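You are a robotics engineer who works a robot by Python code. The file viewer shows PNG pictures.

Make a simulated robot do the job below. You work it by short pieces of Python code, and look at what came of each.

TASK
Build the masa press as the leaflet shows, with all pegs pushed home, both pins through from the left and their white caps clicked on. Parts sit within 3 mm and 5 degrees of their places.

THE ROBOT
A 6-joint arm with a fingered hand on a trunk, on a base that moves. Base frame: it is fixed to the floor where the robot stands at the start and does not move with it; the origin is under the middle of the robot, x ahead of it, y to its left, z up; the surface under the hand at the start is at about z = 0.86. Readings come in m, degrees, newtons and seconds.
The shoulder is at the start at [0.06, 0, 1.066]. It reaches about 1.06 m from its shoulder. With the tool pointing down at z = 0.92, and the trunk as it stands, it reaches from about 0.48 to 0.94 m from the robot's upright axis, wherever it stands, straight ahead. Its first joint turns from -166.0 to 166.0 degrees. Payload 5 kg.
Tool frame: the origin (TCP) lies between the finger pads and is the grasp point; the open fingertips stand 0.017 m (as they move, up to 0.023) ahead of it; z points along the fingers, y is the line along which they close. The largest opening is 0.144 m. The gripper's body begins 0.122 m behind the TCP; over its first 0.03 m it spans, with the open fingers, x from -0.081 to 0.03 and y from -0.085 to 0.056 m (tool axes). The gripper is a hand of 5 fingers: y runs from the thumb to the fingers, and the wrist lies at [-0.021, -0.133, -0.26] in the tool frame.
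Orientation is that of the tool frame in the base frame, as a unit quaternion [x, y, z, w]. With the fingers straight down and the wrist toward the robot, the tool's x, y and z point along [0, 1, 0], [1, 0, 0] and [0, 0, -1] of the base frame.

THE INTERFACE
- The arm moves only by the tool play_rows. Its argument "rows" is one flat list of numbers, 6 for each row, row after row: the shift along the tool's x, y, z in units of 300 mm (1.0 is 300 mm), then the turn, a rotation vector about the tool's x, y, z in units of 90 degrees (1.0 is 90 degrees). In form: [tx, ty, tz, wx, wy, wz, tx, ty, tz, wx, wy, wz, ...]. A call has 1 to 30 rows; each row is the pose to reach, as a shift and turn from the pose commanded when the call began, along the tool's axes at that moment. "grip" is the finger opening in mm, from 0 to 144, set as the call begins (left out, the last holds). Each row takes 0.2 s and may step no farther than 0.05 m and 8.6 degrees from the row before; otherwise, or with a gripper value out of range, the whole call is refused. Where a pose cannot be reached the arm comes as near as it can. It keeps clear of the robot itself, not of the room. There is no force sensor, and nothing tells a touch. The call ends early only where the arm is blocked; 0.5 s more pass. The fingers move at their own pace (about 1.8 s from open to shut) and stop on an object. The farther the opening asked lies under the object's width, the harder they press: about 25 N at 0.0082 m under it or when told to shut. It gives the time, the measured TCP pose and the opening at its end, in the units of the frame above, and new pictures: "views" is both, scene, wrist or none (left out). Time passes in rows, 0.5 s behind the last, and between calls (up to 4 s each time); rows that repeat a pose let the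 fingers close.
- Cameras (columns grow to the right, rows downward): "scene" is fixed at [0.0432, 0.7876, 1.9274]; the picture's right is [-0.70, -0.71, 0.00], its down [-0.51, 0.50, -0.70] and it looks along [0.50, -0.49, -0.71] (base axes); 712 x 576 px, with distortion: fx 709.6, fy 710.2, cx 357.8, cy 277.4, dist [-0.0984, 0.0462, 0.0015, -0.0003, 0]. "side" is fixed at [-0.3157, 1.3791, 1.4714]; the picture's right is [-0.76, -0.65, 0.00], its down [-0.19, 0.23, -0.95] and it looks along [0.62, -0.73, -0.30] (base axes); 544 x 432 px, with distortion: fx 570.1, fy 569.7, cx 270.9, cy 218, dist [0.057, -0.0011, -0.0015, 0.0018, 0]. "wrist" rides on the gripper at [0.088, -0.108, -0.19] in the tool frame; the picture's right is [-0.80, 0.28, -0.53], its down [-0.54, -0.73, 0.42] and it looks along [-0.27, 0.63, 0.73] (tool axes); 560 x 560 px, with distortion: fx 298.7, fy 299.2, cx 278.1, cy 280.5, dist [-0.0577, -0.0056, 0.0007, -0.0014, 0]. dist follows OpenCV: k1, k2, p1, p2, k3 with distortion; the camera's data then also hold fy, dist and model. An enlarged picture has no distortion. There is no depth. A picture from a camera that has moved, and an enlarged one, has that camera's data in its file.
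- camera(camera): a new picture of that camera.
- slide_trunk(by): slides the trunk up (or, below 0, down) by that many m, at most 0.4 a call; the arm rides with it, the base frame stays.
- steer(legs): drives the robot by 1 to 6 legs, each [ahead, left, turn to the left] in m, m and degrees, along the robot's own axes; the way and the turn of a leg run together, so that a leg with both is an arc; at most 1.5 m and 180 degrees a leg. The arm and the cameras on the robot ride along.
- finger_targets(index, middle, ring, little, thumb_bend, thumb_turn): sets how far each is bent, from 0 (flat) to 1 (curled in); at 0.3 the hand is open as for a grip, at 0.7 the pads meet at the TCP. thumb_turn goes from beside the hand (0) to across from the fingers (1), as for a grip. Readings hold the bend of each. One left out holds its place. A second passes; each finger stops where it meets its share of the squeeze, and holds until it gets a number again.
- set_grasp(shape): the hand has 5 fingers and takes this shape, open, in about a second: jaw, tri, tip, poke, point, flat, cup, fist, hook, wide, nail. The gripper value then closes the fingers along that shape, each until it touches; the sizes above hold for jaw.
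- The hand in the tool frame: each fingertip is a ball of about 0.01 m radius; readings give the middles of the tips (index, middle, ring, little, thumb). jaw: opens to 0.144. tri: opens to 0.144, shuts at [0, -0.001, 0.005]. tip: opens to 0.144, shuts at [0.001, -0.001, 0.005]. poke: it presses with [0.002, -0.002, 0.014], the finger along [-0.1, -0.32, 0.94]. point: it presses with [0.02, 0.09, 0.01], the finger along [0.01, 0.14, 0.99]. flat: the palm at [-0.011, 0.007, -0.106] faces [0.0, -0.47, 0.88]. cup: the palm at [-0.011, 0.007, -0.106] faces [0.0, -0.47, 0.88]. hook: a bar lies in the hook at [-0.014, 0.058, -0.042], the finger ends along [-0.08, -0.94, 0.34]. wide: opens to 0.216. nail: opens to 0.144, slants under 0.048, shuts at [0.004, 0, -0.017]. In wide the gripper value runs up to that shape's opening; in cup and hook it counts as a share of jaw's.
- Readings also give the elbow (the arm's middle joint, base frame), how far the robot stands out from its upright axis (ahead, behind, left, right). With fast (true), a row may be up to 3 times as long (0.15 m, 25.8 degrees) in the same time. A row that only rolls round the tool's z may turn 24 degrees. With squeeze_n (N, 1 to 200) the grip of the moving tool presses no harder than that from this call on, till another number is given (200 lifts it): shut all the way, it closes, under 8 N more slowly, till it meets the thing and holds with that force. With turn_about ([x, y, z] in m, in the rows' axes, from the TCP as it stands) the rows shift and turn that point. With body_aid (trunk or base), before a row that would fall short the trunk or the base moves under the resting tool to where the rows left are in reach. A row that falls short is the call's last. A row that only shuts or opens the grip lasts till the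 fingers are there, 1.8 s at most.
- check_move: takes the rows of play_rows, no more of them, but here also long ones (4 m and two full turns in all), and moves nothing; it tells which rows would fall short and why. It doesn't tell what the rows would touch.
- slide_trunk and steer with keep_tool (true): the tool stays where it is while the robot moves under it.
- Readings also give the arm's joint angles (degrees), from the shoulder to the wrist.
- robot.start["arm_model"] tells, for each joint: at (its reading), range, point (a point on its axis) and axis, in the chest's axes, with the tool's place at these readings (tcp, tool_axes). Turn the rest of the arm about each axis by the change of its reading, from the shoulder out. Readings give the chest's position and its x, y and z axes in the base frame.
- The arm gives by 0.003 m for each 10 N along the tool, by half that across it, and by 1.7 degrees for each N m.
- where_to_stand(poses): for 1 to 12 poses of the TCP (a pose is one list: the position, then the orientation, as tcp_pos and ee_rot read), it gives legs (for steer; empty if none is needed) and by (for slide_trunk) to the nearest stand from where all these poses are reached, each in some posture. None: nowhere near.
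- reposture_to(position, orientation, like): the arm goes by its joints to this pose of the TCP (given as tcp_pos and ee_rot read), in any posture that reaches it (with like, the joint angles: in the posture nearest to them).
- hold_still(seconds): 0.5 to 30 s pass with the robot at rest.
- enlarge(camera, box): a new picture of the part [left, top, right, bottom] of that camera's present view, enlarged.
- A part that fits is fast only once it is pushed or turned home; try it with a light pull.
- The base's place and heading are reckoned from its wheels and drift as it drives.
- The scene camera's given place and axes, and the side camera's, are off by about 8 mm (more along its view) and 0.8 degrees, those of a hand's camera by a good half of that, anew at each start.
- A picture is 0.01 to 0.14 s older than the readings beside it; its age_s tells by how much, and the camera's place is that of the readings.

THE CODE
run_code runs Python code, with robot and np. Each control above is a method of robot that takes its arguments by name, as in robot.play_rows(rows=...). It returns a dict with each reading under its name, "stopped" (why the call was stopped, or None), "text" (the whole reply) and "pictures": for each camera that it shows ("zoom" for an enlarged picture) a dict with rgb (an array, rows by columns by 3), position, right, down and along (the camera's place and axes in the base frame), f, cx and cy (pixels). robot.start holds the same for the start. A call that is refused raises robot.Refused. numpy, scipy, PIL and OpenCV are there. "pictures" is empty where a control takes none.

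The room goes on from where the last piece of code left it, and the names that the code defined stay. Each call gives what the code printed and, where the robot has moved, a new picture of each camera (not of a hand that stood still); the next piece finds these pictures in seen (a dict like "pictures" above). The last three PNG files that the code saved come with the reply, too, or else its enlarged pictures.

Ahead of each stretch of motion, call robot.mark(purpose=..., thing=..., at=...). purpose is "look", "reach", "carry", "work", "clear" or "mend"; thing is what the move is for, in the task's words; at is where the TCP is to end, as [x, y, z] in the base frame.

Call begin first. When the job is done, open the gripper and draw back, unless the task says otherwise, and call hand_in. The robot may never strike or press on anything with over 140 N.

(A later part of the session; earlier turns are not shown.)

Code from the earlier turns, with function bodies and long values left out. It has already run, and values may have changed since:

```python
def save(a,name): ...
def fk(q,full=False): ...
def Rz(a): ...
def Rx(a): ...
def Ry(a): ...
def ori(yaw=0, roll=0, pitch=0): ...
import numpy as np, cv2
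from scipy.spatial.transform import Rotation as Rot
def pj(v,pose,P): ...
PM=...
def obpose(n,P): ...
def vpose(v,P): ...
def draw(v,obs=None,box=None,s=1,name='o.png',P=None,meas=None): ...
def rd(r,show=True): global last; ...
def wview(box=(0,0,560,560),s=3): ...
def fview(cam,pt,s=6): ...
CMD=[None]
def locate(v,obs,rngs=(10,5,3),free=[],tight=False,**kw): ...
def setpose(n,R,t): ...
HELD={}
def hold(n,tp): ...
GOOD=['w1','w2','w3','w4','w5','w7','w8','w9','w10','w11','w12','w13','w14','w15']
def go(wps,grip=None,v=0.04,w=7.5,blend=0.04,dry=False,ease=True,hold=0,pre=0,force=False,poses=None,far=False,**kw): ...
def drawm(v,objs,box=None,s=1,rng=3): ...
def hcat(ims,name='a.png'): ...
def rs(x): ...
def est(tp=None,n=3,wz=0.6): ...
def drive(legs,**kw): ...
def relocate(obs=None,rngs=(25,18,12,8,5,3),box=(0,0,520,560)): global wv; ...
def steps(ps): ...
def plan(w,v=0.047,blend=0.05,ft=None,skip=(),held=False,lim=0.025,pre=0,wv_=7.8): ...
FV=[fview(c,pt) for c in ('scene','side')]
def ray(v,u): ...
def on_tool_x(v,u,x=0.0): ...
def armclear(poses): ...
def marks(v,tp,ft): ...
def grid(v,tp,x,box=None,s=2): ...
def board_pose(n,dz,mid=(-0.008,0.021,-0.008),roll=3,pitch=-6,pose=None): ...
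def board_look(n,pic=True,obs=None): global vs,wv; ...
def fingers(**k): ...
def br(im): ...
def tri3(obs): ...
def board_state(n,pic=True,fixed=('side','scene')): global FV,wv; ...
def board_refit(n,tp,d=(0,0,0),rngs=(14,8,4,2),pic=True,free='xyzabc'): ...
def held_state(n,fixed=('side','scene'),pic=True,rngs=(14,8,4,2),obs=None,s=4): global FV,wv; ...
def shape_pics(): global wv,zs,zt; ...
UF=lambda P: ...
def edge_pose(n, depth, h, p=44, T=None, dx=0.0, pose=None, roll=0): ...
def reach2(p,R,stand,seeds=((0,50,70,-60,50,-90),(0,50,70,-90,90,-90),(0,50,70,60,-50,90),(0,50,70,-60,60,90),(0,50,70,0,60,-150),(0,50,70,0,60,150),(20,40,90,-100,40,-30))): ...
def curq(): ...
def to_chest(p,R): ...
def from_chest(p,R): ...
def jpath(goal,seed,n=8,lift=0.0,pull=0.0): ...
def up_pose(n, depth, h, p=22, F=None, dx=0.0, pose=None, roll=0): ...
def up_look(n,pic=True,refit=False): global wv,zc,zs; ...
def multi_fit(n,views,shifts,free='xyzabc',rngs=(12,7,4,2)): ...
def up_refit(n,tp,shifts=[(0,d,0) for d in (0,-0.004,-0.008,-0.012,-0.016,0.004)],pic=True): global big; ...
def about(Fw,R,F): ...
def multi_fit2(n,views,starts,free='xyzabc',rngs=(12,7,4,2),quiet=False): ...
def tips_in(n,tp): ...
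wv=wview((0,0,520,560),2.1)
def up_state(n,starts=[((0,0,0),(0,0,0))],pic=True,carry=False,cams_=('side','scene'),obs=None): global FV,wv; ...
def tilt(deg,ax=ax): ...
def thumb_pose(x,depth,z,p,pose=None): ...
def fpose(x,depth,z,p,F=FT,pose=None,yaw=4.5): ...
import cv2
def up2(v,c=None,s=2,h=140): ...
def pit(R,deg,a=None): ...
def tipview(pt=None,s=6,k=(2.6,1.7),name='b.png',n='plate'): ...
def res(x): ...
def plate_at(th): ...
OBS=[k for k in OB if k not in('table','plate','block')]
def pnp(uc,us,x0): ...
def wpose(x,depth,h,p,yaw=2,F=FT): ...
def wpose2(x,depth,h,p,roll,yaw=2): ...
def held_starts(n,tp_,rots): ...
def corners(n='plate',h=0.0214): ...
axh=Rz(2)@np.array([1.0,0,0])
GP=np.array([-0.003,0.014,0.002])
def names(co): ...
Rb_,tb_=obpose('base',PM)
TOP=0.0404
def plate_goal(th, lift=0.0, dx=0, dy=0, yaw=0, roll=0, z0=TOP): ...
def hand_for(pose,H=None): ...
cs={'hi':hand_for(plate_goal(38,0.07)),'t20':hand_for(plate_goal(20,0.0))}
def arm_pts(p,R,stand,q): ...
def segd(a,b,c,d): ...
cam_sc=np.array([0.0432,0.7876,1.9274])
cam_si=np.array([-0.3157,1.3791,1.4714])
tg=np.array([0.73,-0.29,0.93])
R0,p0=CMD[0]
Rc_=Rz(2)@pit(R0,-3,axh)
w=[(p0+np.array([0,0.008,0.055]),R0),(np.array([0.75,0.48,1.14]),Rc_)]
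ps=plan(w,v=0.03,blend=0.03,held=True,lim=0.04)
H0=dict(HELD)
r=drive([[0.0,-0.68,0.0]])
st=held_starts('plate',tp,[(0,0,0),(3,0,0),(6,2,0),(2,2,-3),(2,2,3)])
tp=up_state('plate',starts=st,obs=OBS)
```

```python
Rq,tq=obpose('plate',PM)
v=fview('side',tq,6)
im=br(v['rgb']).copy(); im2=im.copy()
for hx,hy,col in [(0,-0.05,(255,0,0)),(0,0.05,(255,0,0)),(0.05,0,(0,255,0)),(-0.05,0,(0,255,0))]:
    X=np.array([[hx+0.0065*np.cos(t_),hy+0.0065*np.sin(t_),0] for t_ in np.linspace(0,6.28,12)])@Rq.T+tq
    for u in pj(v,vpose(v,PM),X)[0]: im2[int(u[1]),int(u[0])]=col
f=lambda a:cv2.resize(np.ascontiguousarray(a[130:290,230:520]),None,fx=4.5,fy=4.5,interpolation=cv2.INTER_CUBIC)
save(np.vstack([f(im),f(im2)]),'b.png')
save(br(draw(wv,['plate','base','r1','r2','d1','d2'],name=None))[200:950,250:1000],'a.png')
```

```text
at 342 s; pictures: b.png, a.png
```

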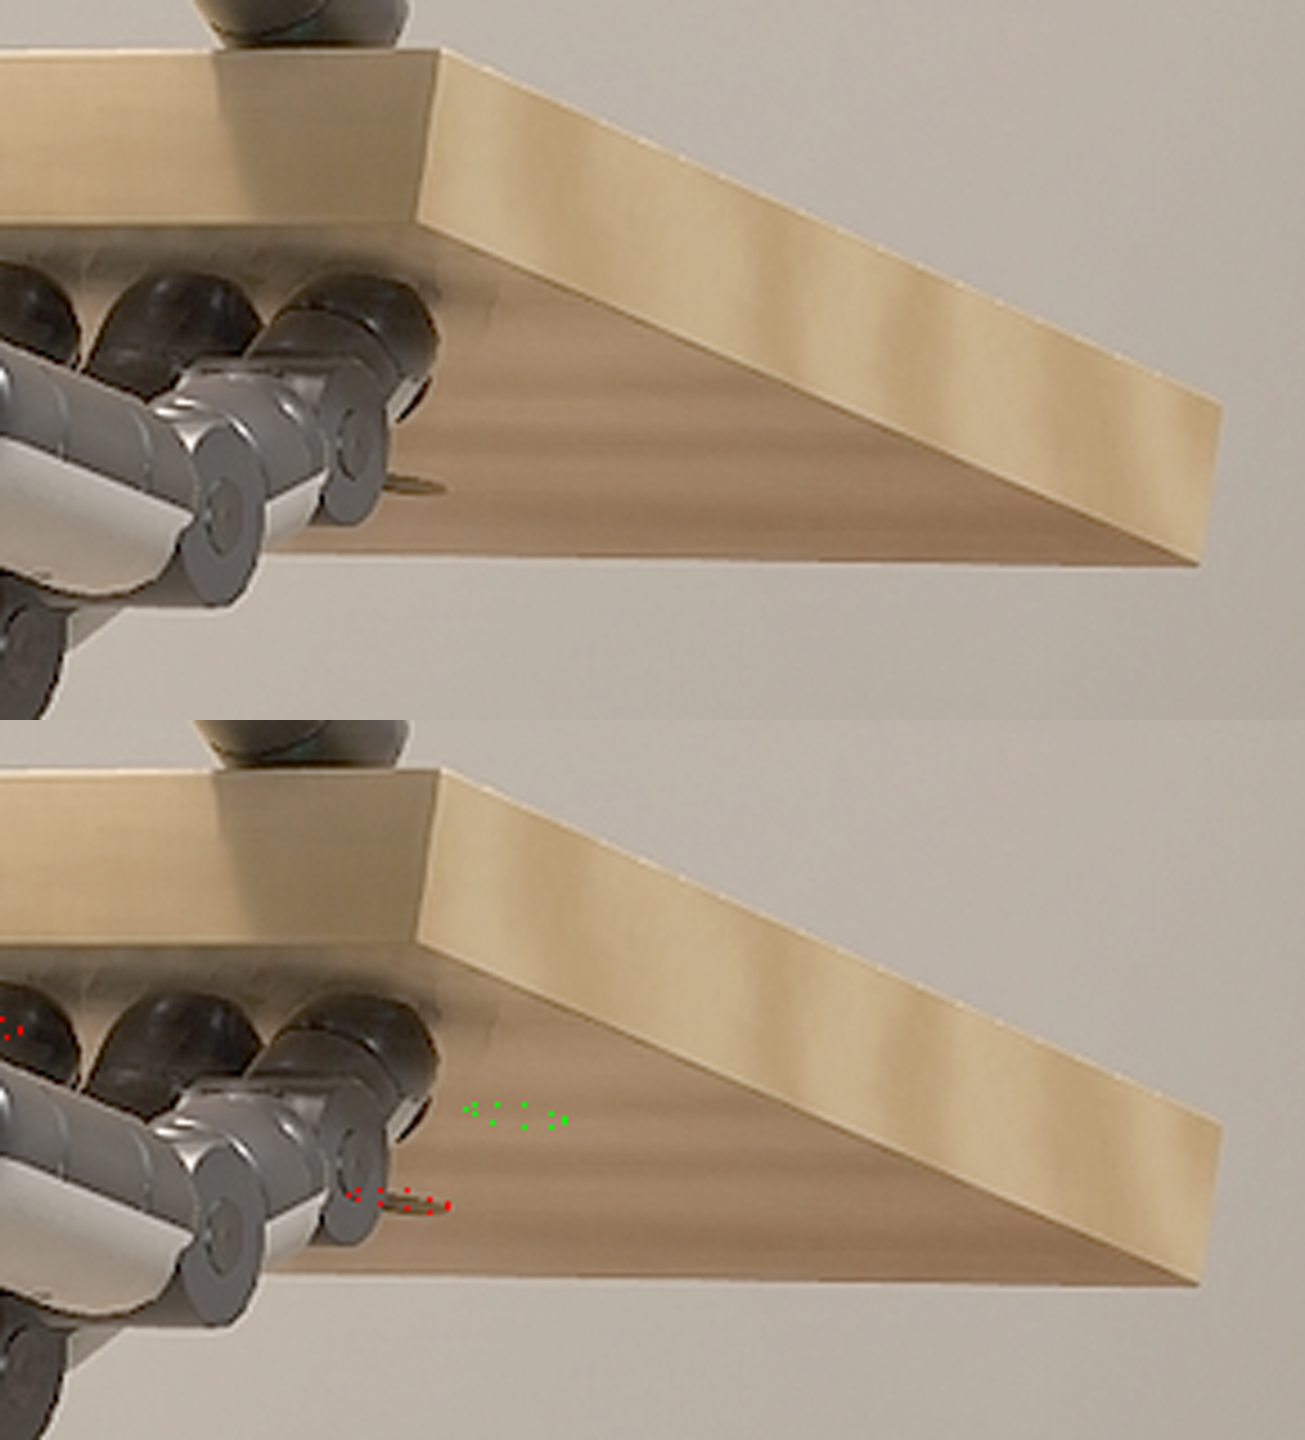

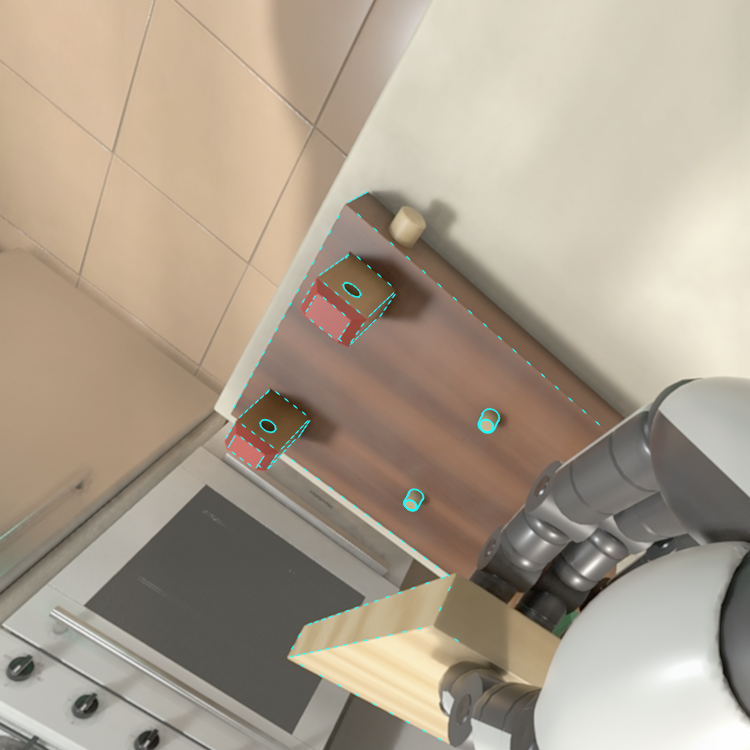

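```python
HELD.update(H0); HELD['t']=H0['t']+np.array([-0.0008,0.0003,0.0015])
CMD[0]=est(tp); R0,p0=CMD[0]
g1_=hand_for(plate_goal(24,0.135,dx=-0.010,dy=0.008,roll=5)); g2_=hand_for(plate_goal(25,0.072,dx=-0.006,dy=0.003,roll=3))
print(p0,g1_[0],g2_[0])
ps=plan([g1_,g2_],v=0.025,blend=0.015,held=True,lim=0.04)
robot.mark(purpose='carry',thing='light plate',at=[float(x) for x in hand_for(plate_goal(12))[0]])
r=go(None,poses=ps)
print(r['fingertips'],r['bend'],r['width'])
st=held_starts('plate',CMD[0],[(0,0,0),(3,0,0),(2,2,-3),(2,2,3)])
tp=up_state('plate',starts=st,obs=OBS); corners()
def rel_plate(n='plate',z0=TOP,holes=((0,-0.05),(0,0.05))):
    Rq,tq=obpose(n,PM); Rb_,tb_=obpose('base',PM); R=Rb_.T@Rq; t=Rb_.T@(tq-tb_)-np.array([0,0,z0])
    yaw=np.degrees(np.arctan2(R[1,0],R[0,0])); roll=-np.degrees(np.arcsin(R[2,0])); th=np.degrees(np.arctan2(R[2,1],R[2,2]))
    f=lambda x,y:((R@np.array([x,y,0])+t)*1000).round(1)
    print(f'yaw {yaw:.2f} roll {roll:.2f} tilt {th:.2f} | FF',f(-0.095,-0.095),'BF',f(0.095,-0.095),'FN',f(-0.095,0.095),'BN',f(0.095,0.095),'holes',[f(*h) for h in holes]); return R,t
rel_plate()
```

```text
est-vis mm [-0.  -0.  -0.1] deg [-0.04 -0.04 -0.  ]
[ 0.7488 -0.1874  1.1407] [ 0.6553 -0.2324  1.1259] [ 0.6586 -0.238   1.0636]
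n 9 maxstep 22.0 1.0 | rows 9 end q [  17.    1.  118.  -66.   61. -100.] maxerr 0.0mm minsv 0.110 maxdq 4 elbow max 118 min 96
  [(13.4, 'g2', 'PART', 8), (19.0, 'g1', 'PART', 8), (28.4, 'r1', 'PART', 8)]
rows 9 end q [  17.    1.  118.  -66.   61. -100.] maxerr 0.0mm minsv 0.110 maxdq 4 elbow max 118 min 96
t 345.5 tcp [0.6289, -0.2548, 1.0668] [-0.017, 0.774, -0.632, 0.037] w 0.0342 q [16.9, 1.5, 0.0, 118.2, -66.1, 60.7, -99.5] chest [0.1658, 0.114, 1.0665]  
 meas-aim mm [ 1.1  1.1 -0.4] deg [-0.13 -0.31  0.17] | meas-chain [0.5 0.6 0.1] [ 0.03 -0.06  0.1 ]
[[0.008, 0.0339, 0.006], [-0.0161, 0.0335, 0.0057], [-0.0388, 0.0341, 0.0006], [-0.0599, 0.0546, -0.0157], [0.0023, -0.0072, 0.0003]] [0.57, 0.57, 0.57, 0.46, 0.78, 1.0] 0.0342
w135 he_t [ 0.0864 -0.1067 -0.1894] he_R diff [ 0.1288  0.2489 -0.0676]
 view w135 n 196 med|r| 0.36 out% 3
 vis-read mm [-2.2 -0.  -2.4] deg [-0.22 -0.05  0.04] sd [np.float64(0.06), np.float64(0.15), np.float64(0.21)]
 view w135 n 49 med|r| 0.24 out% 0
 view side162 n 48 med|r| 0.35 out% 0
 t [ 0.7203 -0.2955  1.0055] rot [24.5   2.22  1.74] z [ 0.0439 -0.4139  0.9093]
tips in board frame [[-68.0, 63.2, -8.6], [-44.1, 65.8, -7.5], [-21.8, 72.7, -8.6], [-1.1, 85.8, -31.6], [-64.9, 78.6, 30.2]]
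held plate t [-0.0542  0.0434  0.0748] axes [[-0.995, 0.052, 0.081], [-0.091, -0.228, -0.969], [-0.032, -0.972, 0.231]]
corners FF,FN,BF,BN [[0.6275, -0.3854, 0.9691], [0.6234, -0.2126, 1.0479], [0.8173, -0.3783, 0.9632], [0.8132, -0.2055, 1.042]]
yaw 0.06 roll 1.78 tilt 24.54 | FF [-103.8  -91.5   74. ] BF [ 86.1 -91.3  68.1] FN [-101.5   81.4  152.8] BN [ 88.4  81.6 146.9] holes [array([ -8.3, -50.4,  89.7]), array([ -7.1,  40.5, 131.2])]
at 346 s; pictures: scene, wrist, side, b.png
```

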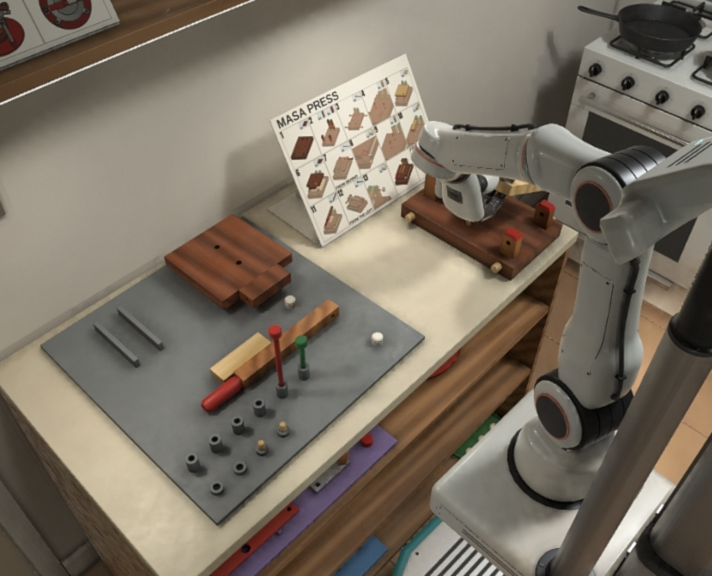

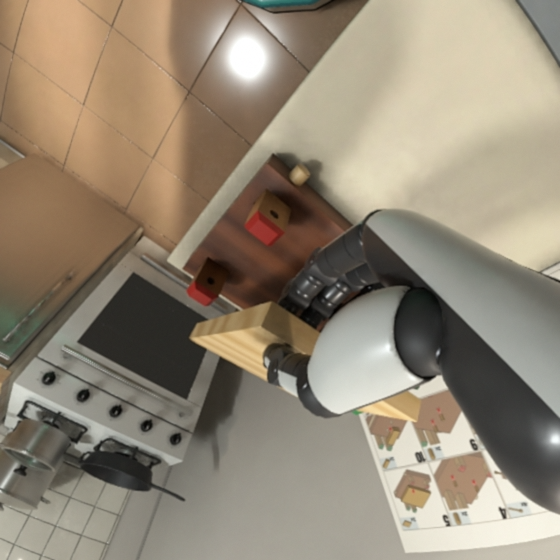

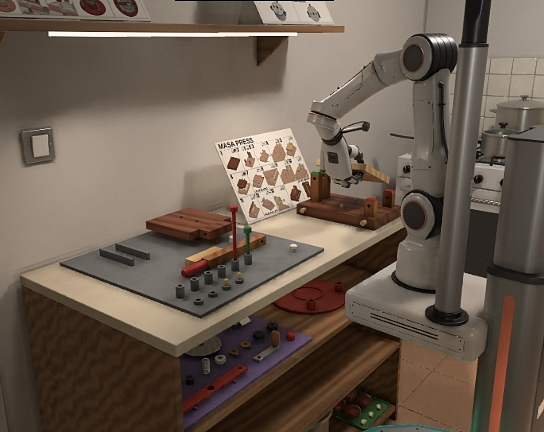

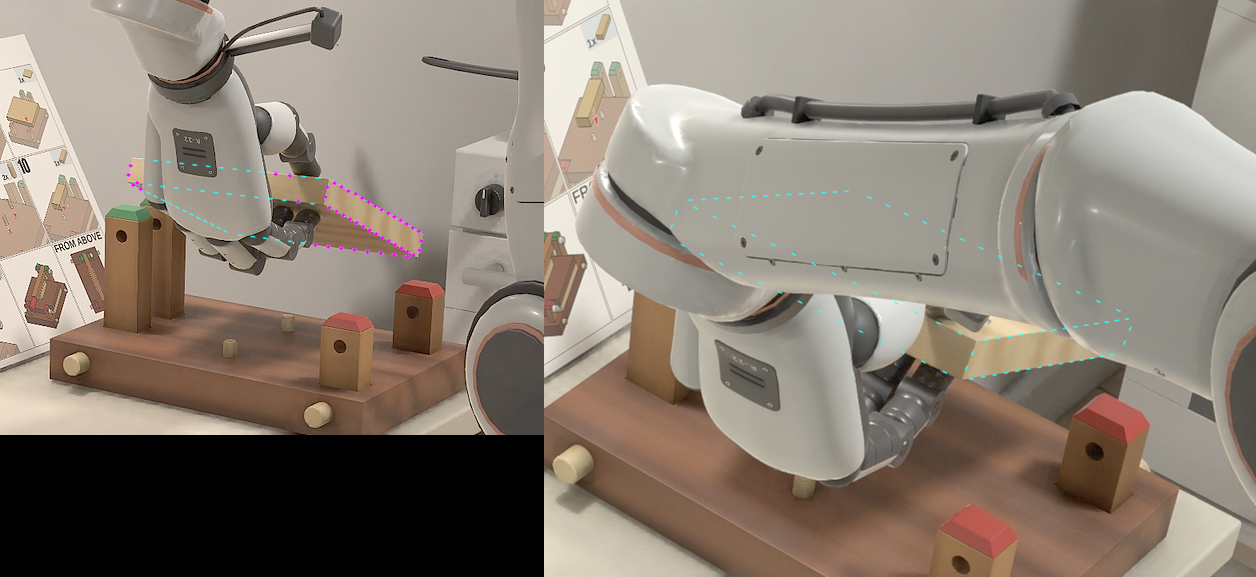

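```python
CMD[0]=est(tp); R0,p0=CMD[0]
g1_=hand_for(plate_goal(24.5,0.062,dx=0.0,dy=0.003,roll=1.8)); g2_=hand_for(plate_goal(24,0.009,dx=0.0,dy=0.003,roll=1.5))
ps=plan([g1_,g2_],v=0.016,blend=0.006,held=True,lim=0.02)
r=go(None,poses=ps)
print(r['fingertips'],r['bend'],r['width'])
st=held_starts('plate',CMD[0],[(0,0,0),(2,0,0)])
tp=up_state('plate',starts=st,obs=OBS); rel_plate();
```

```text
est-vis mm [ 0.4 -0.1  0.5] deg [ 0.04  0.02 -0.03]
n 6 maxstep 15.0 0.4 | rows 6 end q [ 17.   7. 122. -72.  53. -86.] maxerr 0.0mm minsv 0.097 maxdq 3 elbow max 122 min 119
  [(6.7, 'base', 'PART', 5), (6.7, 'g1', 'PART', 3), (6.7, 'g2', 'PART', 2), (7.2, 'r1', 'PART', 5)]
rows 6 end q [ 17.   7. 122. -72.  53. -86.] maxerr 0.0mm minsv 0.097 maxdq 3 elbow max 122 min 119
t 347.1 tcp [0.6351, -0.2554, 1.0026] [-0.018, 0.77, -0.636, 0.041] w 0.0345 q [16.5, 7.3, 0.0, 122.0, -71.6, 53.9, -86.4] chest [0.1658, 0.114, 1.0665]  
 meas-aim mm [ 1.7 -0.2  2. ] deg [ 0.1   0.15 -0.23] | meas-chain [0.  0.  0.1] [-0.03  0.05 -0.08]
[[0.008, 0.0339, 0.006], [-0.0161, 0.0335, 0.0057], [-0.0386, 0.0346, 0.0016], [-0.0599, 0.0546, -0.0157], [0.0023, -0.0072, 0.0003]] [0.57, 0.57, 0.56, 0.46, 0.78, 1.0] 0.0345
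w136 he_t [ 0.0874 -0.107  -0.1895] he_R diff [ 0.0994  0.3066 -0.1128]
 view w136 n 246 med|r| 0.42 out% 2
 vis-read mm [-3.6  0.3 -2.4] deg [-0.1  -0.11 -0.09] sd [np.float64(0.05), np.float64(0.08), np.float64(0.12)]
 view w136 n 40 med|r| 0.1 out% 0
 view side163 n 36 med|r| 0.29 out% 0
 view scene163 n 2 med|r| 0.18 out% 0
 t [ 0.7241 -0.2956  0.9406] rot [24.43  3.24  1.32] z [ 0.0596 -0.4127  0.9089]
tips in board frame [[-67.2, 62.4, -8.9], [-43.4, 65.4, -7.3], [-21.3, 71.6, -8.2], [-0.3, 85.9, -30.7], [-65.2, 78.2, 29.9]]
held plate t [-0.0524  0.045   0.0747] axes [[-0.993, 0.076, 0.093], [-0.109, -0.235, -0.966], [-0.051, -0.969, 0.241]]
yaw -0.13 roll 2.86 tilt 24.49 | FF [-101.   -91.4   10.9] BF [ 88.8 -91.9   1.4] FN [-96.6  81.5  89.6] BN [93.1 81.  80.1] holes [array([ -5.1, -50.7,  24.8]), array([-2.8, 40.3, 66.2])]
at 347 s; pictures: scene, wrist, side, b.png
```

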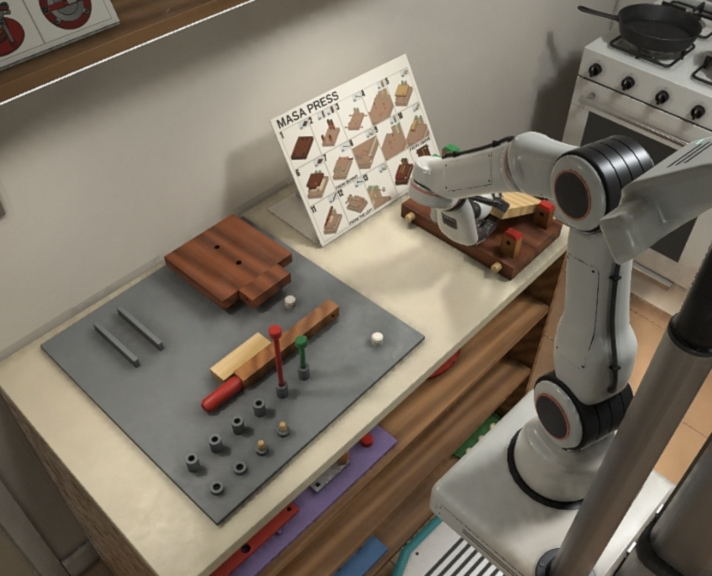

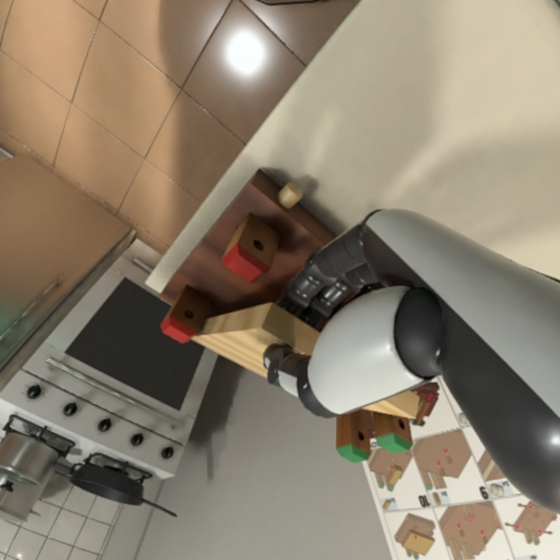

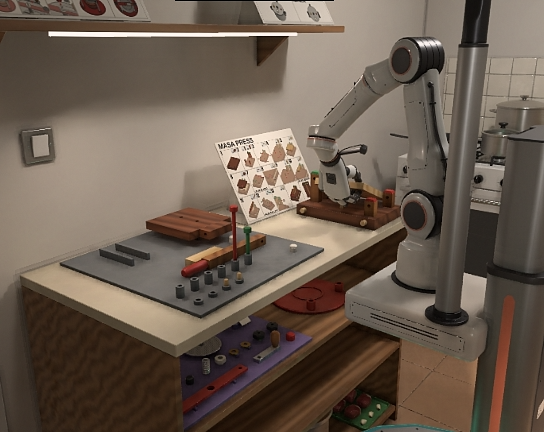

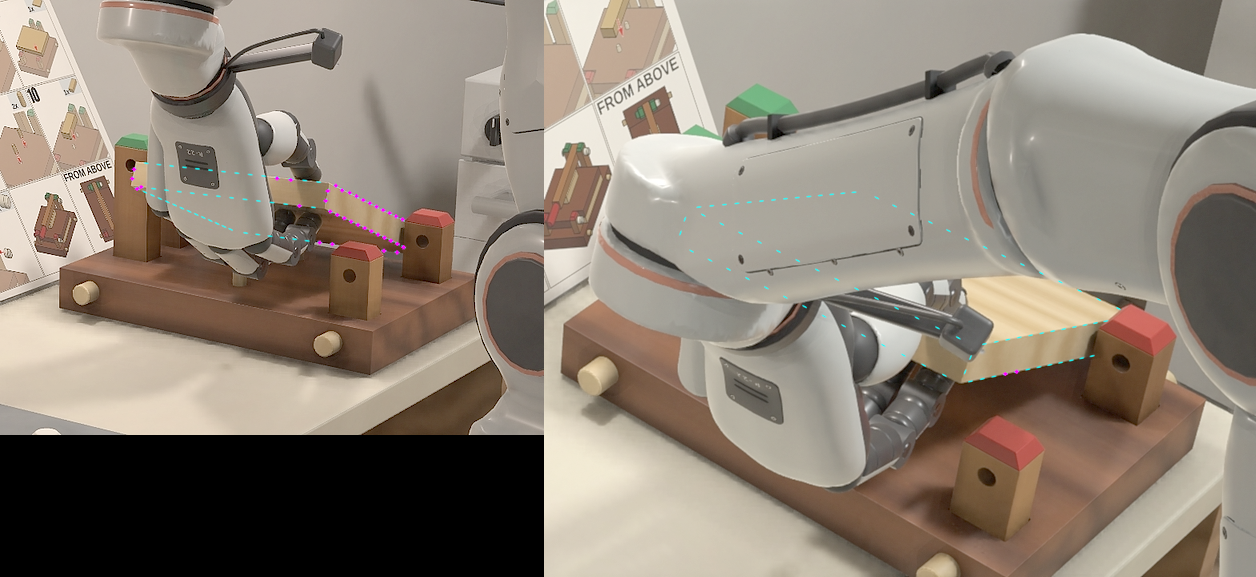

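```python
def colmask(v,thr=0.2,grow=4):
    hsv=cv2.cvtColor(np.ascontiguousarray(v['rgb']),cv2.COLOR_RGB2HSV).astype(float); s=cv2.GaussianBlur(hsv[...,1]/255,(0,0),1.0)
    m=(s<thr).astype(np.uint8); m=cv2.morphologyEx(m,cv2.MORPH_OPEN,np.ones((3,3),np.uint8)); v['mask']=cv2.dilate(m,np.ones((2*grow+1,2*grow+1),np.uint8)); return v
def near_state(n,starts=[((0,0,0),(0,0,0))],obs=None,s=(5,5),thr=(0.3,0.22),pic=True,at=None,free='xyzabc'):
    global wv,FV
    wv=wview((0,0,520,560),2.1); tp=locate(wv,obs or [k for k in OBS if k!=n]); GOOD.append(wv['id'])
    c=obpose(n,PM)[1] if at is None else at
    FV=[fview(cam,c,k) for cam,k in zip(('side','scene'),s)]
    for v,t_ in zip(FV,thr): v.update(rd=last); colmask(v,t_)
    multi_fit2(n,[wv]+FV,starts,free=free); tips_in(n,tp); hold(n,tp)
    if pic: hcat([br(drawm(v,[n])) for v in FV],'b.png')
    return tp
print(type(FV[0]['mask']),FV[0]['mask'].dtype,FV[0]['mask'].shape)
tp=near_state('plate',starts=[((0,0,0),(0,0,0)),((0.003,0,0),(0,0,0))]); rel_plate()
hcat([v['mask']*0+np.where(v['mask']>0,60,255).astype(np.uint8) if False else (br(v['rgb'])*np.where(v['mask']>0,0.45,1)[...,None]).astype(np.uint8) for v in FV],'c.png')
save(br(drawm(wv,['plate','base','r1','r2','g1','g2']))[300:1000,250:1000],'a.png')
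```

```text
<class 'numpy.ndarray'> uint8 (435, 544)
w137 he_t [ 0.0874 -0.107  -0.1895] he_R diff [ 0.0994  0.3066 -0.1128]
 view w137 n 249 med|r| 0.42 out% 3
 vis-read mm [-3.6  0.3 -2.5] deg [-0.11 -0.11 -0.08] sd [np.float64(0.05), np.float64(0.08), np.float64(0.12)]
 view w137 n 39 med|r| 0.15 out% 0
 view side163 n 22 med|r| 0.11 out% 0
 view scene163 n 26 med|r| 0.08 out% 0
 t [ 0.7242 -0.2956  0.9407] rot [24.4   3.2   1.32] z [ 0.059  -0.4122  0.9092]
tips in board frame [[-67.3, 62.5, -8.9], [-43.5, 65.5, -7.3], [-21.4, 71.6, -8.2], [-0.4, 85.9, -30.7], [-65.3, 78.2, 29.9]]
held plate t [-0.0525  0.045   0.0748] axes [[-0.993, 0.075, 0.093], [-0.108, -0.235, -0.966], [-0.051, -0.969, 0.241]]
yaw -0.14 roll 2.83 tilt 24.45 | FF [-100.9  -91.5   11. ] BF [ 88.9 -91.9   1.6] FN [-96.6  81.5  89.5] BN [93.2 81.  80.1] holes [array([ -5. , -50.8,  24.9]), array([-2.7, 40.3, 66.2])]
at 347 s; pictures: b.png, c.png, a.png
```

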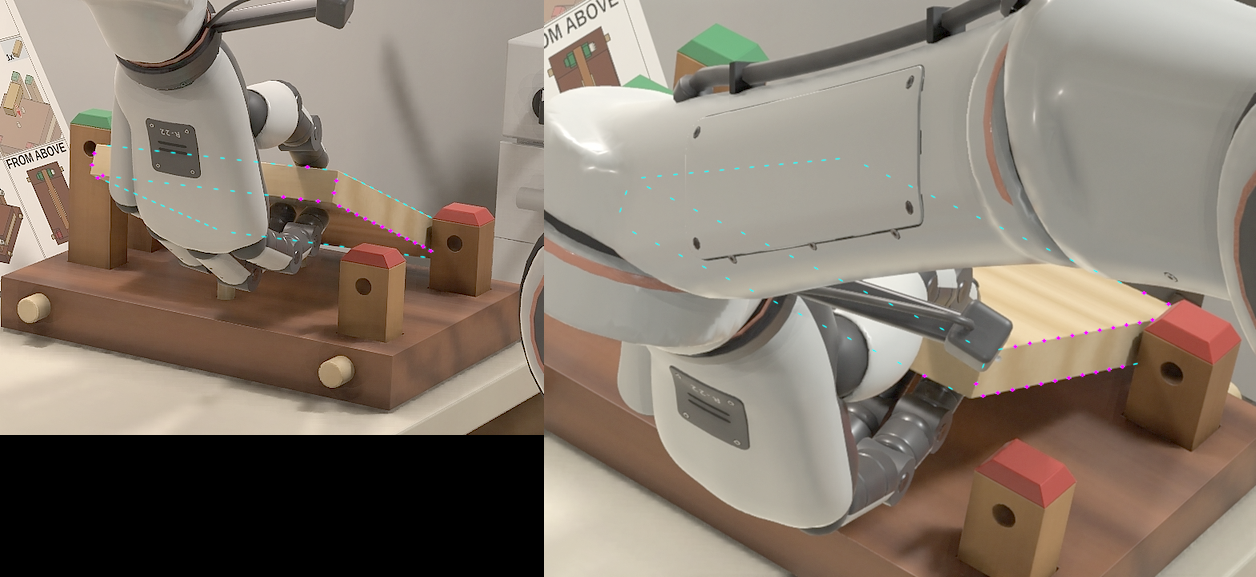

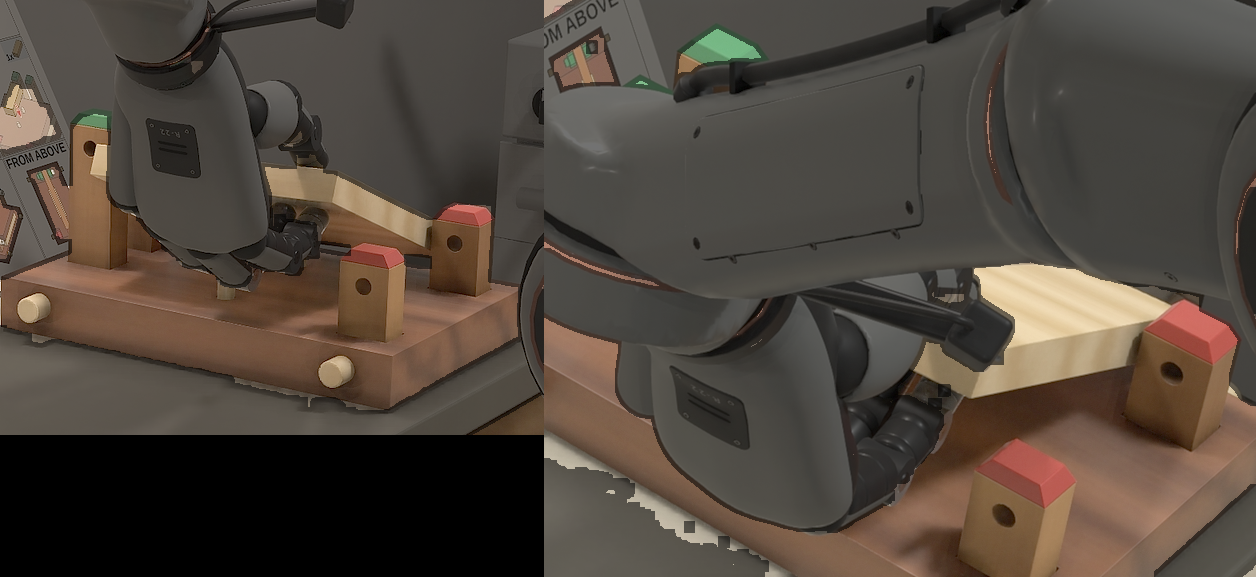

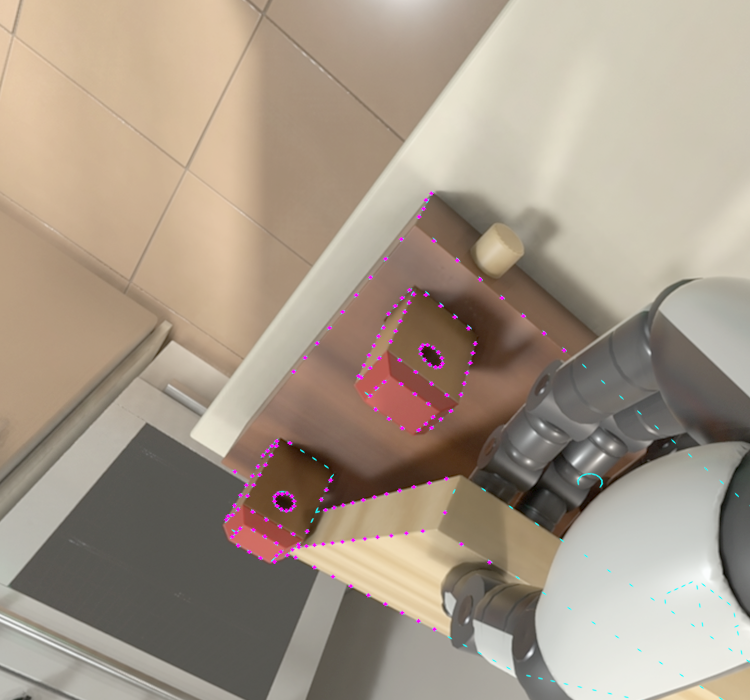

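```python
CMD[0]=est(tp); R0,p0=CMD[0]
Rq,tq=obpose('plate',PM); PP=Rq.T@(p0+R0@GP-tq); print(PP)
def hinge_pose(th,rel,dx=0,dy=None,yaw=0,relyaw=0,pp=None,F=GP):
    dy=(0.045*(1-np.cos(np.radians(th))) if dy is None else dy); Rg,tg_=plate_goal(th,0,dx,dy,yaw)
    R=Rg@Rz(relyaw)@ori(90,0,-(90-rel)); return tg_+Rg@(PP if pp is None else pp)-R@F,R
Rrel=Rq.T@R0; print('rel now',np.degrees(Rot.from_matrix(Rrel@ori(90,0,-90).T).as_rotvec()).round(1))
g=hinge_pose(20.5,2,relyaw=4.5)
ps=plan([g],v=0.006,wv_=3.5,held=False,lim=0.02)
r=go(None,poses=ps,squeeze_n=12)
print(r['fingertips'],r['bend'],r['width'])
setpose('plate',*plate_goal(20.5,0,0,0.0028))
tp=near_state('plate',starts=[((0,0,0),(0,0,0)),((0.003,0,0),(0,0,0)),((-0.003,0,0),(0,0,0)),((0,0.003,0),(0,0,0)),((0,-0.003,0),(0,0,0))]); rel_plate();
```

```text
est-vis mm [ 0.6 -0.   0.4] deg [0.03 0.01 0.03]
[-0.0577  0.0723  0.0104]
rel now [-13.8  -3.6   5.9]
n 5 maxstep 6.0 3.4 | rows 5 end q [  21.    8.  117.  -52.   52. -105.] maxerr 0.0mm minsv 0.097 maxdq 6 elbow max 122 min 117
  [(-19.7, 'plate', 'thumbtip', 4)]
rows 5 end q [  21.    8.  117.  -52.   52. -105.] maxerr 0.0mm minsv 0.097 maxdq 6 elbow max 122 min 117
t 348.6 tcp [0.6372, -0.2531, 0.9824] [-0.024, 0.829, -0.557, 0.037] w 0.0335 q [20.9, 7.9, 0.0, 117.6, -52.7, 51.9, -104.7] chest [0.1657, 0.1142, 1.0666]  
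 meas-aim mm [3.  0.4 1.6] deg [-0.27 -0.43  0.24] | meas-chain [-0.   0.5 -0.2] [-0.29 -0.34  0.07]
[[0.0098, 0.0327, 0.0058], [-0.0163, 0.0326, 0.0065], [-0.0397, 0.0327, 0.0], [-0.0607, 0.0547, -0.0163], [0.0023, -0.0072, 0.0003]] [0.57, 0.57, 0.57, 0.45, 0.64, 1.0] 0.0335
w138 he_t [ 0.0876 -0.1083 -0.1901] he_R diff [0.0765 0.162  0.079 ]
 view w138 n 253 med|r| 0.54 out% 3
 vis-read mm [-2.6  0.3 -1.1] deg [ 0.04 -0.14  0.04] sd [np.float64(0.05), np.float64(0.07), np.float64(0.07)]
 view w138 n 58 med|r| 0.22 out% 0
 view side164 n 6 med|r| 0.24 out% 0
 view scene164 n 39 med|r| 0.17 out% 0
 t [ 0.7279 -0.2924  0.9293] rot [20.77  0.24  1.62] z [ 0.0092 -0.3546  0.935 ]
tips in board frame [[-70.1, 66.9, -8.7], [-44.0, 68.7, -8.6], [-21.3, 77.3, -8.4], [-1.9, 96.1, -29.9], [-63.1, 72.1, 31.3]]
held plate t [-0.0537  0.0223  0.0788] axes [[-0.996, 0.001, 0.094], [-0.094, 0.026, -0.995], [-0.003, -1.0, -0.025]]
yaw -0.46 roll -0.05 tilt 20.77 | FF [-95.7 -90.2   0.4] BF [ 94.3 -91.7   0.6] FN [-94.3  87.5  67.8] BN [95.7 85.9 68. ] holes [array([ -0.3, -48.9,  16.5]), array([ 0.4, 44.6, 51.9])]
at 349 s; pictures: scene, wrist, side, b.png
```

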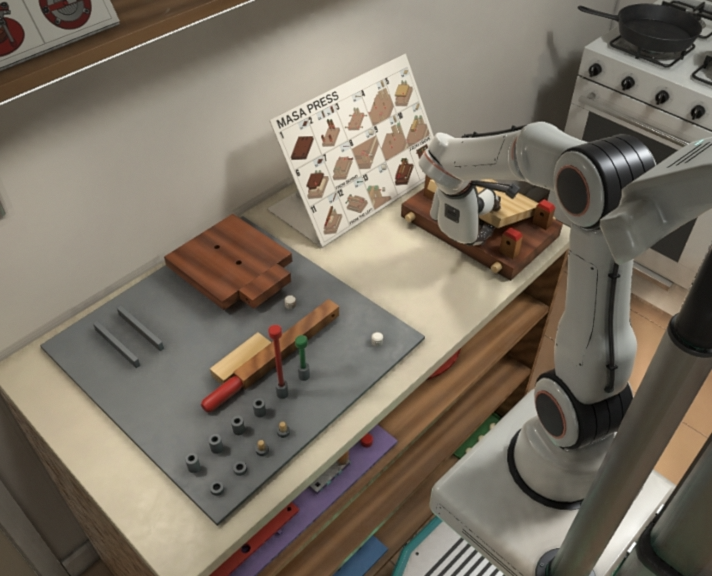

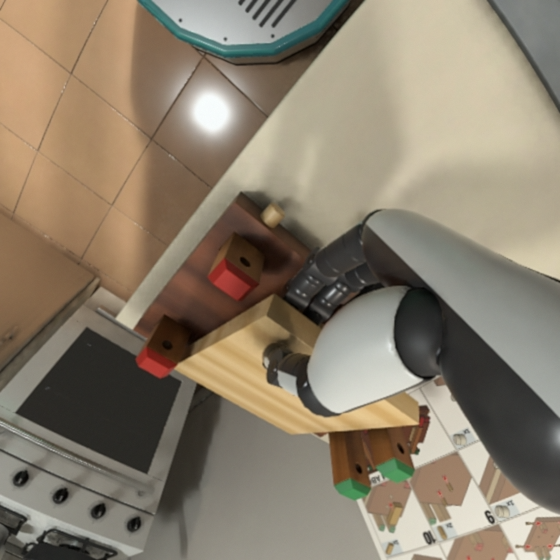

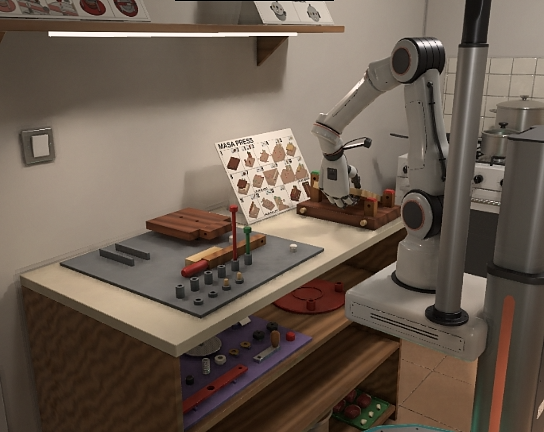

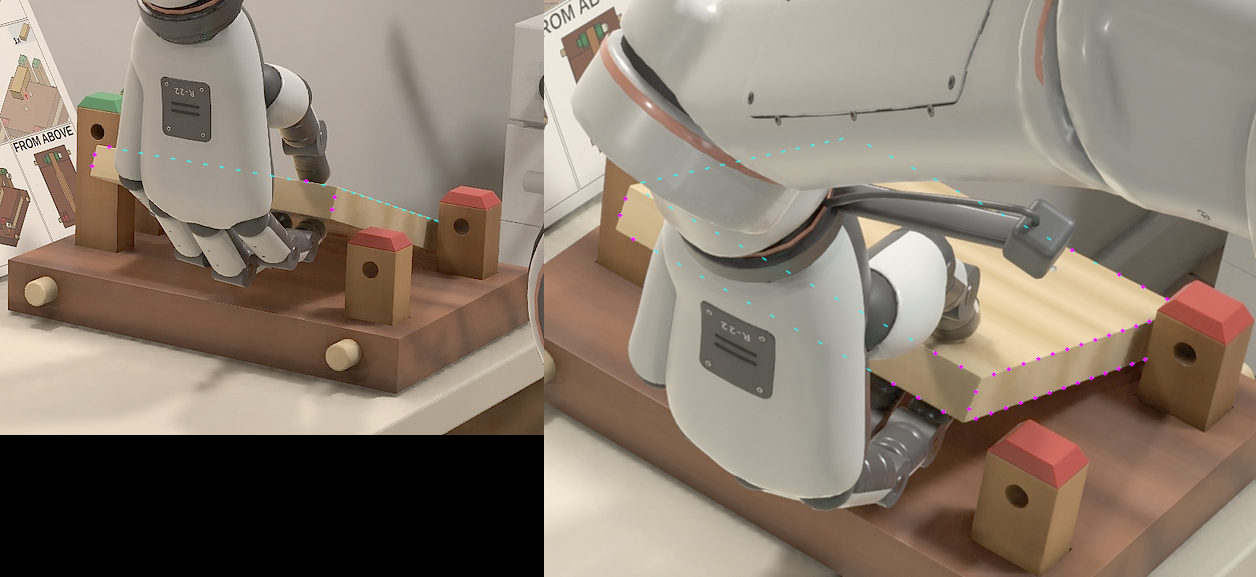

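```python
Rb_,tb_=obpose('base',PM)
for n_ in ('d1','d2'):
    R_,t_=obpose(n_,PM); print(n_,(Rb_.T@(t_-tb_)*1000).round(1),(Rb_.T@R_[:,2]).round(3))
CMD[0]=est(tp); R0,p0=CMD[0]
def rel_now():
    global PP
    R0,p0=CMD[0]; Rq,tq=obpose('plate',PM); PP=Rq.T@(p0+R0@GP-tq); M=Rq.T@R0; z=M[:,2]
    rel=np.degrees(np.arcsin(-z[2])); ry=np.degrees(np.arctan2(z[0],-z[1])); print('PP',PP,'rel',round(rel,1),'relyaw',round(ry,2),'relroll',round(np.degrees(np.arcsin(M[2,0])),2)); return rel,ry
rel,ry=rel_now()
E=[hinge_pose(th,rl,dy=0.0004+0.045*(1-np.cos(np.radians(th))),relyaw=ry) for th,rl in [(20,3),(18.8,5),(17.6,7),(16.4,9),(15,11),(13.6,12.5),(12.3,14)]]
print(steps(E))
r=go(None,poses=E)
print(r['fingertips'],r['bend'],r['width'])
setpose('plate',*plate_goal(12.3,0,0,0.001))
S5=[((0,0,0),(0,0,0)),((0.003,0,0),(0,0,0)),((-0.003,0,0),(0,0,0)),((0,0.003,0),(0,0,0)),((0,-0.003,0),(0,0,0)),((0,0,0.002),(-1.5,0,0))]
tp=near_state('plate',starts=S5); rel_plate();
```

```text
d1 [  0.  -50.1  53.6] [0. 0. 1.]
d2 [-0.  50.1 53.5] [0. 0. 1.]
 est-vis mm [-0.  -0.4 -0.2] deg [ 0.13  0.3  -0.15]
PP [-0.0578  0.071   0.01  ] rel 1.6 relyaw 5.13 relroll 0.03
(array([3., 3., 3., 3., 4., 4., 4.]), array([0.8, 0.8, 0.8, 0.8, 0.6, 0.2, 0.2]))
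rows 7 end q [  22.   10.  117.  -47.   51. -109.] maxerr 0.0mm minsv 0.098 maxdq 1 elbow max 118 min 117
t 350.5 tcp [0.6362, -0.2495, 0.9583] [-0.036, 0.85, -0.525, 0.031] w 0.0345 q [22.3, 9.9, 0.0, 116.6, -46.7, 51.3, -110.6] chest [0.1658, 0.114, 1.0665]  
 meas-aim mm [ 1.9 -0.7  1. ] deg [0.27 0.28 0.19] | meas-chain [-0.8 -0.2 -0.4] [0.11 0.08 0.11]
[[0.0091, 0.0319, 0.0057], [-0.0163, 0.0326, 0.0065], [-0.0384, 0.0342, 0.0002], [-0.0599, 0.0558, -0.0157], [0.0013, -0.0056, -0.0004]] [0.58, 0.57, 0.57, 0.45, 0.65, 1.0] 0.0345
w139 he_t [ 0.087  -0.1079 -0.1906] he_R diff [-0.017   0.0931  0.0159]
 view w139 n 261 med|r| 0.46 out% 4
 vis-read mm [-1.8  1.1 -1.1] deg [ 0.03 -0.06  0.04] sd [np.float64(0.04), np.float64(0.05), np.float64(0.07)]
 view w139 n 59 med|r| 0.28 out% 0
 view side165 n 29 med|r| 0.32 out% 0
 view scene165 n 40 med|r| 0.43 out% 0
 t [ 0.7275 -0.2897  0.9155] rot [12.03  0.19  2.15] z [ 0.0072 -0.2083  0.978 ]
tips in board frame [[-69.7, 70.0, -7.9], [-44.3, 71.8, -8.9], [-22.9, 80.3, -8.9], [-3.5, 103.0, -25.9], [-61.4, 67.2, 29.9]]
held plate t [-0.0538  0.0048  0.0773] axes [[-0.996, -0.027, 0.087], [-0.091, 0.251, -0.964], [0.004, -0.968, -0.252]]
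yaw 0.06 roll -0.04 tilt 12.03 | FF [-95.2 -92.5   0.6] BF [ 94.8 -92.3   0.7] FN [-95.4  93.4  40.2] BN [94.6 93.6 40.3] holes [array([ -0.2, -48.4,  10. ]), array([-0.3, 49.4, 30.9])]
at 350 s; pictures: scene, wrist, side, b.png
```

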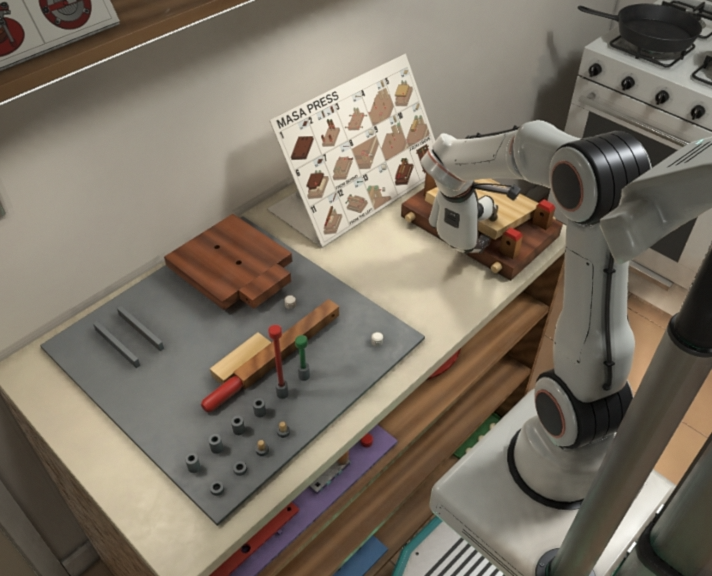

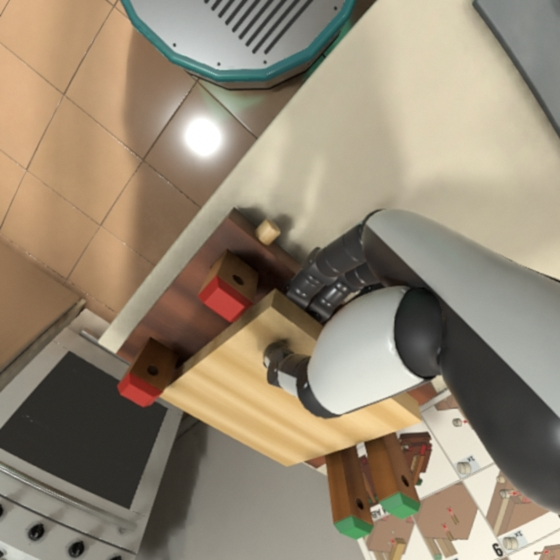

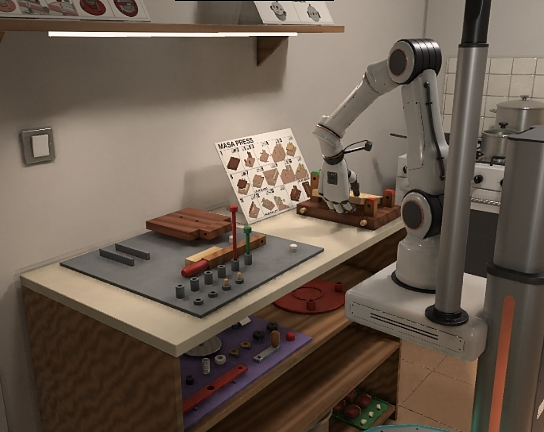

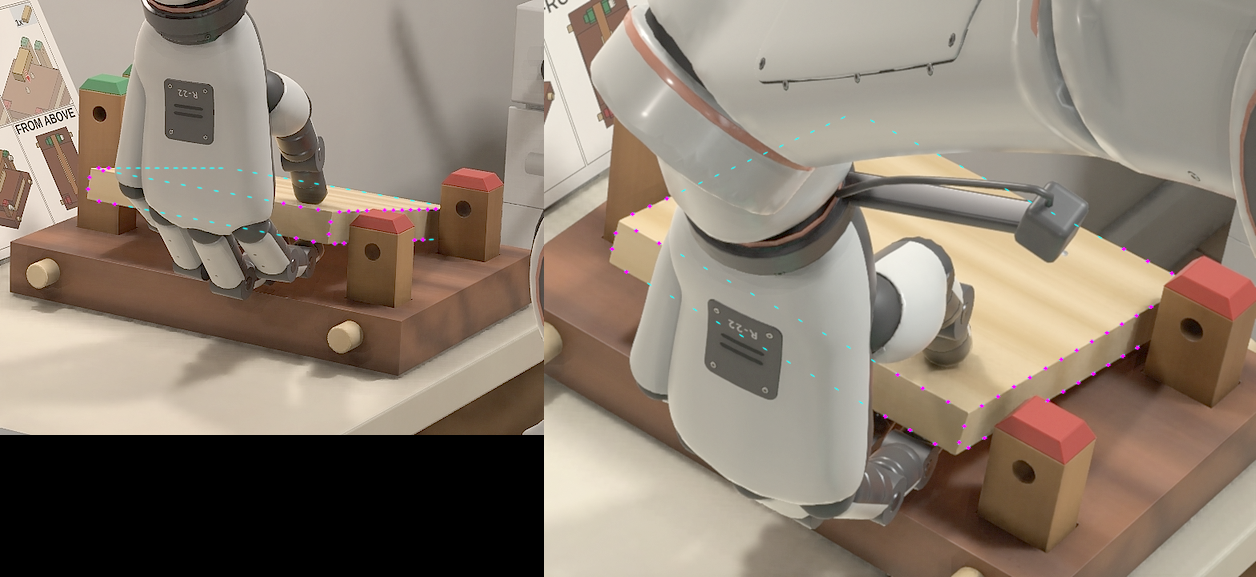

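```python
CMD[0]=est(tp); rel,ry=rel_now()
E=[hinge_pose(th,rl,dy=0.001+0.045*(1-np.cos(np.radians(th))),relyaw=ry) for th,rl in [(11.3,17),(10.2,21),(9.5,24)]]
r=go(None,poses=E)
print(r['fingertips'],r['bend'],r['width'])
R0,p0=CMD[0]; FM=np.array([-0.0162,0.0328,0.006])
m0=Rb_.T@(p0+R0@FM-tb_)-np.array([0,0,TOP]); print(m0)
def tip_base(x,y,h,p,yaw=5,F=FM,z0=TOP):
    R=Rb_@Rz(yaw)@ori(90,0,-(90-p)); return tb_+Rb_@np.array([x,y,z0+h])-R@F,R
x0,y0=m0[:2]*1000
E=[(p0,R0)]*3+[tip_base((x0-0.4*(y-y0))/1000,y/1000,h/1000,p,yaw=ry) for y,h,p in [(76,17.3,35),(83,15,36),(90,12.3,36),(96,10.8,36),(101,10.2,36),(106,9.5,36),(113,9,36),(126,14,36)]]
print(steps(E))
robot.mark(purpose='clear',thing='light plate',at=[float(x) for x in E[-1][0]])
r=go(None,poses=E,grip=45)
print(r['fingertips'],r['bend'],r['width'])
setpose('plate',*plate_goal(0,0,0,0.0))
tp=near_state('plate',starts=[((0,0,0),(0,0,0)),((0,0,0.004),(2.6,0,0)),((0,0,0.008),(5,0,0)),((0,0,0.008),(5,0,2)),((0,0,0.008),(5,0,-2))]); HELD.clear(); rel_plate();
```

```text
est-vis mm [ 0.1 -0.3  0.1] deg [-0.16 -0.11 -0.12]
PP [-0.0573  0.0699  0.0105] rel 14.4 relyaw 5.12 relroll 0.11
rows 3 end q [  26.   11.  113.  -37.   54. -122.] maxerr 0.0mm minsv 0.100 maxdq 5 elbow max 116 min 113
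t 351.5 tcp [0.6364, -0.2483, 0.9498] [-0.038, 0.88, -0.473, 0.026] w 0.0345 q [25.3, 11.3, 0.0, 113.0, -36.9, 54.3, -122.6] chest [0.1657, 0.114, 1.0665]  
 meas-aim mm [1.3 1.1 0.8] deg [-0.04  0.29  0.01] | meas-chain [-0.8  1.6 -0.6] [-0.05  0.16  0.03]
[[0.0074, 0.0329, 0.0057], [-0.0163, 0.0326, 0.0065], [-0.0384, 0.0342, 0.0002], [-0.0599, 0.0558, -0.0157], [0.002, -0.0065, -0.0001]] [0.57, 0.57, 0.57, 0.45, 0.65, 1.0] 0.0345
[-0.0445  0.0757  0.0198]
(array([ 0.,  0.,  0.,  3.,  7.,  8.,  7.,  5.,  5.,  8., 15.]), array([0. , 0. , 0. , 1.8, 1. , 0. , 0. , 0. , 0. , 0. , 0. ]))
rows 11 end q [  22.    7.  119.  -35.   55. -121.] maxerr 0.0mm minsv 0.107 maxdq 3 elbow max 119 min 112
t 354.9 tcp [0.6179, -0.201, 0.9437] [-0.042, 0.889, -0.456, 0.019] w 0.0458 q [21.9, 7.1, 0.0, 118.6, -35.4, 55.8, -120.9] chest [0.1655, 0.1142, 1.0665]  
 meas-aim mm [ 2.5 -0.5  0.9] deg [-0.33  0.23 -0.03] | meas-chain [ 0.1  0.  -0.4] [-0.29  0.08 -0.01]
[[0.0069, 0.0315, 0.004], [-0.0163, 0.0337, 0.0045], [-0.0388, 0.033, -0.0006], [-0.06, 0.0352, -0.017], [-0.0005, -0.0297, 0.003]] [0.58, 0.57, 0.57, 0.58, 0.58, 1.0] 0.0458
w140 he_t [ 0.0878 -0.108  -0.1897] he_R diff [0.0248 0.1697 0.0758]
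 view w140 n 343 med|r| 0.64 out% 5
 vis-read mm [-3.3  1.  -0.5] deg [ 0.1  -0.14  0.07] sd [np.float64(0.03), np.float64(0.05), np.float64(0.06)]
 view w140 n 56 med|r| 0.19 out% 0
 view side167 n 23 med|r| 0.33 out% 0
 view scene167 n 33 med|r| 0.23 out% 0
 t [ 0.7273 -0.2916  0.8956] rot [ 0.08 -0.03  2.77] z [-0.0005 -0.0014  1.    ]
tips in board frame [[-86.4, 127.6, 16.0], [-63.4, 130.3, 13.8], [-41.2, 135.8, 17.3], [-21.2, 152.0, 25.0], [-76.2, 93.4, 66.2]]
held plate t [-0.0693 -0.0339  0.122 ] axes [[-0.997, -0.048, 0.062], [-0.078, 0.582, -0.81], [0.003, -0.812, -0.584]]
yaw 0.68 roll -0.03 tilt 0.08 | FF [-94.4 -97.4   0.3] BF [ 95.6 -95.2   0.4] FN [-96.7  92.5   0.5] BN [93.3 94.8  0.6] holes [array([  0. , -51.3,   0.4]), array([-1.2, 48.7,  0.5])]
at 355 s; pictures: scene, wrist, side, b.png
```

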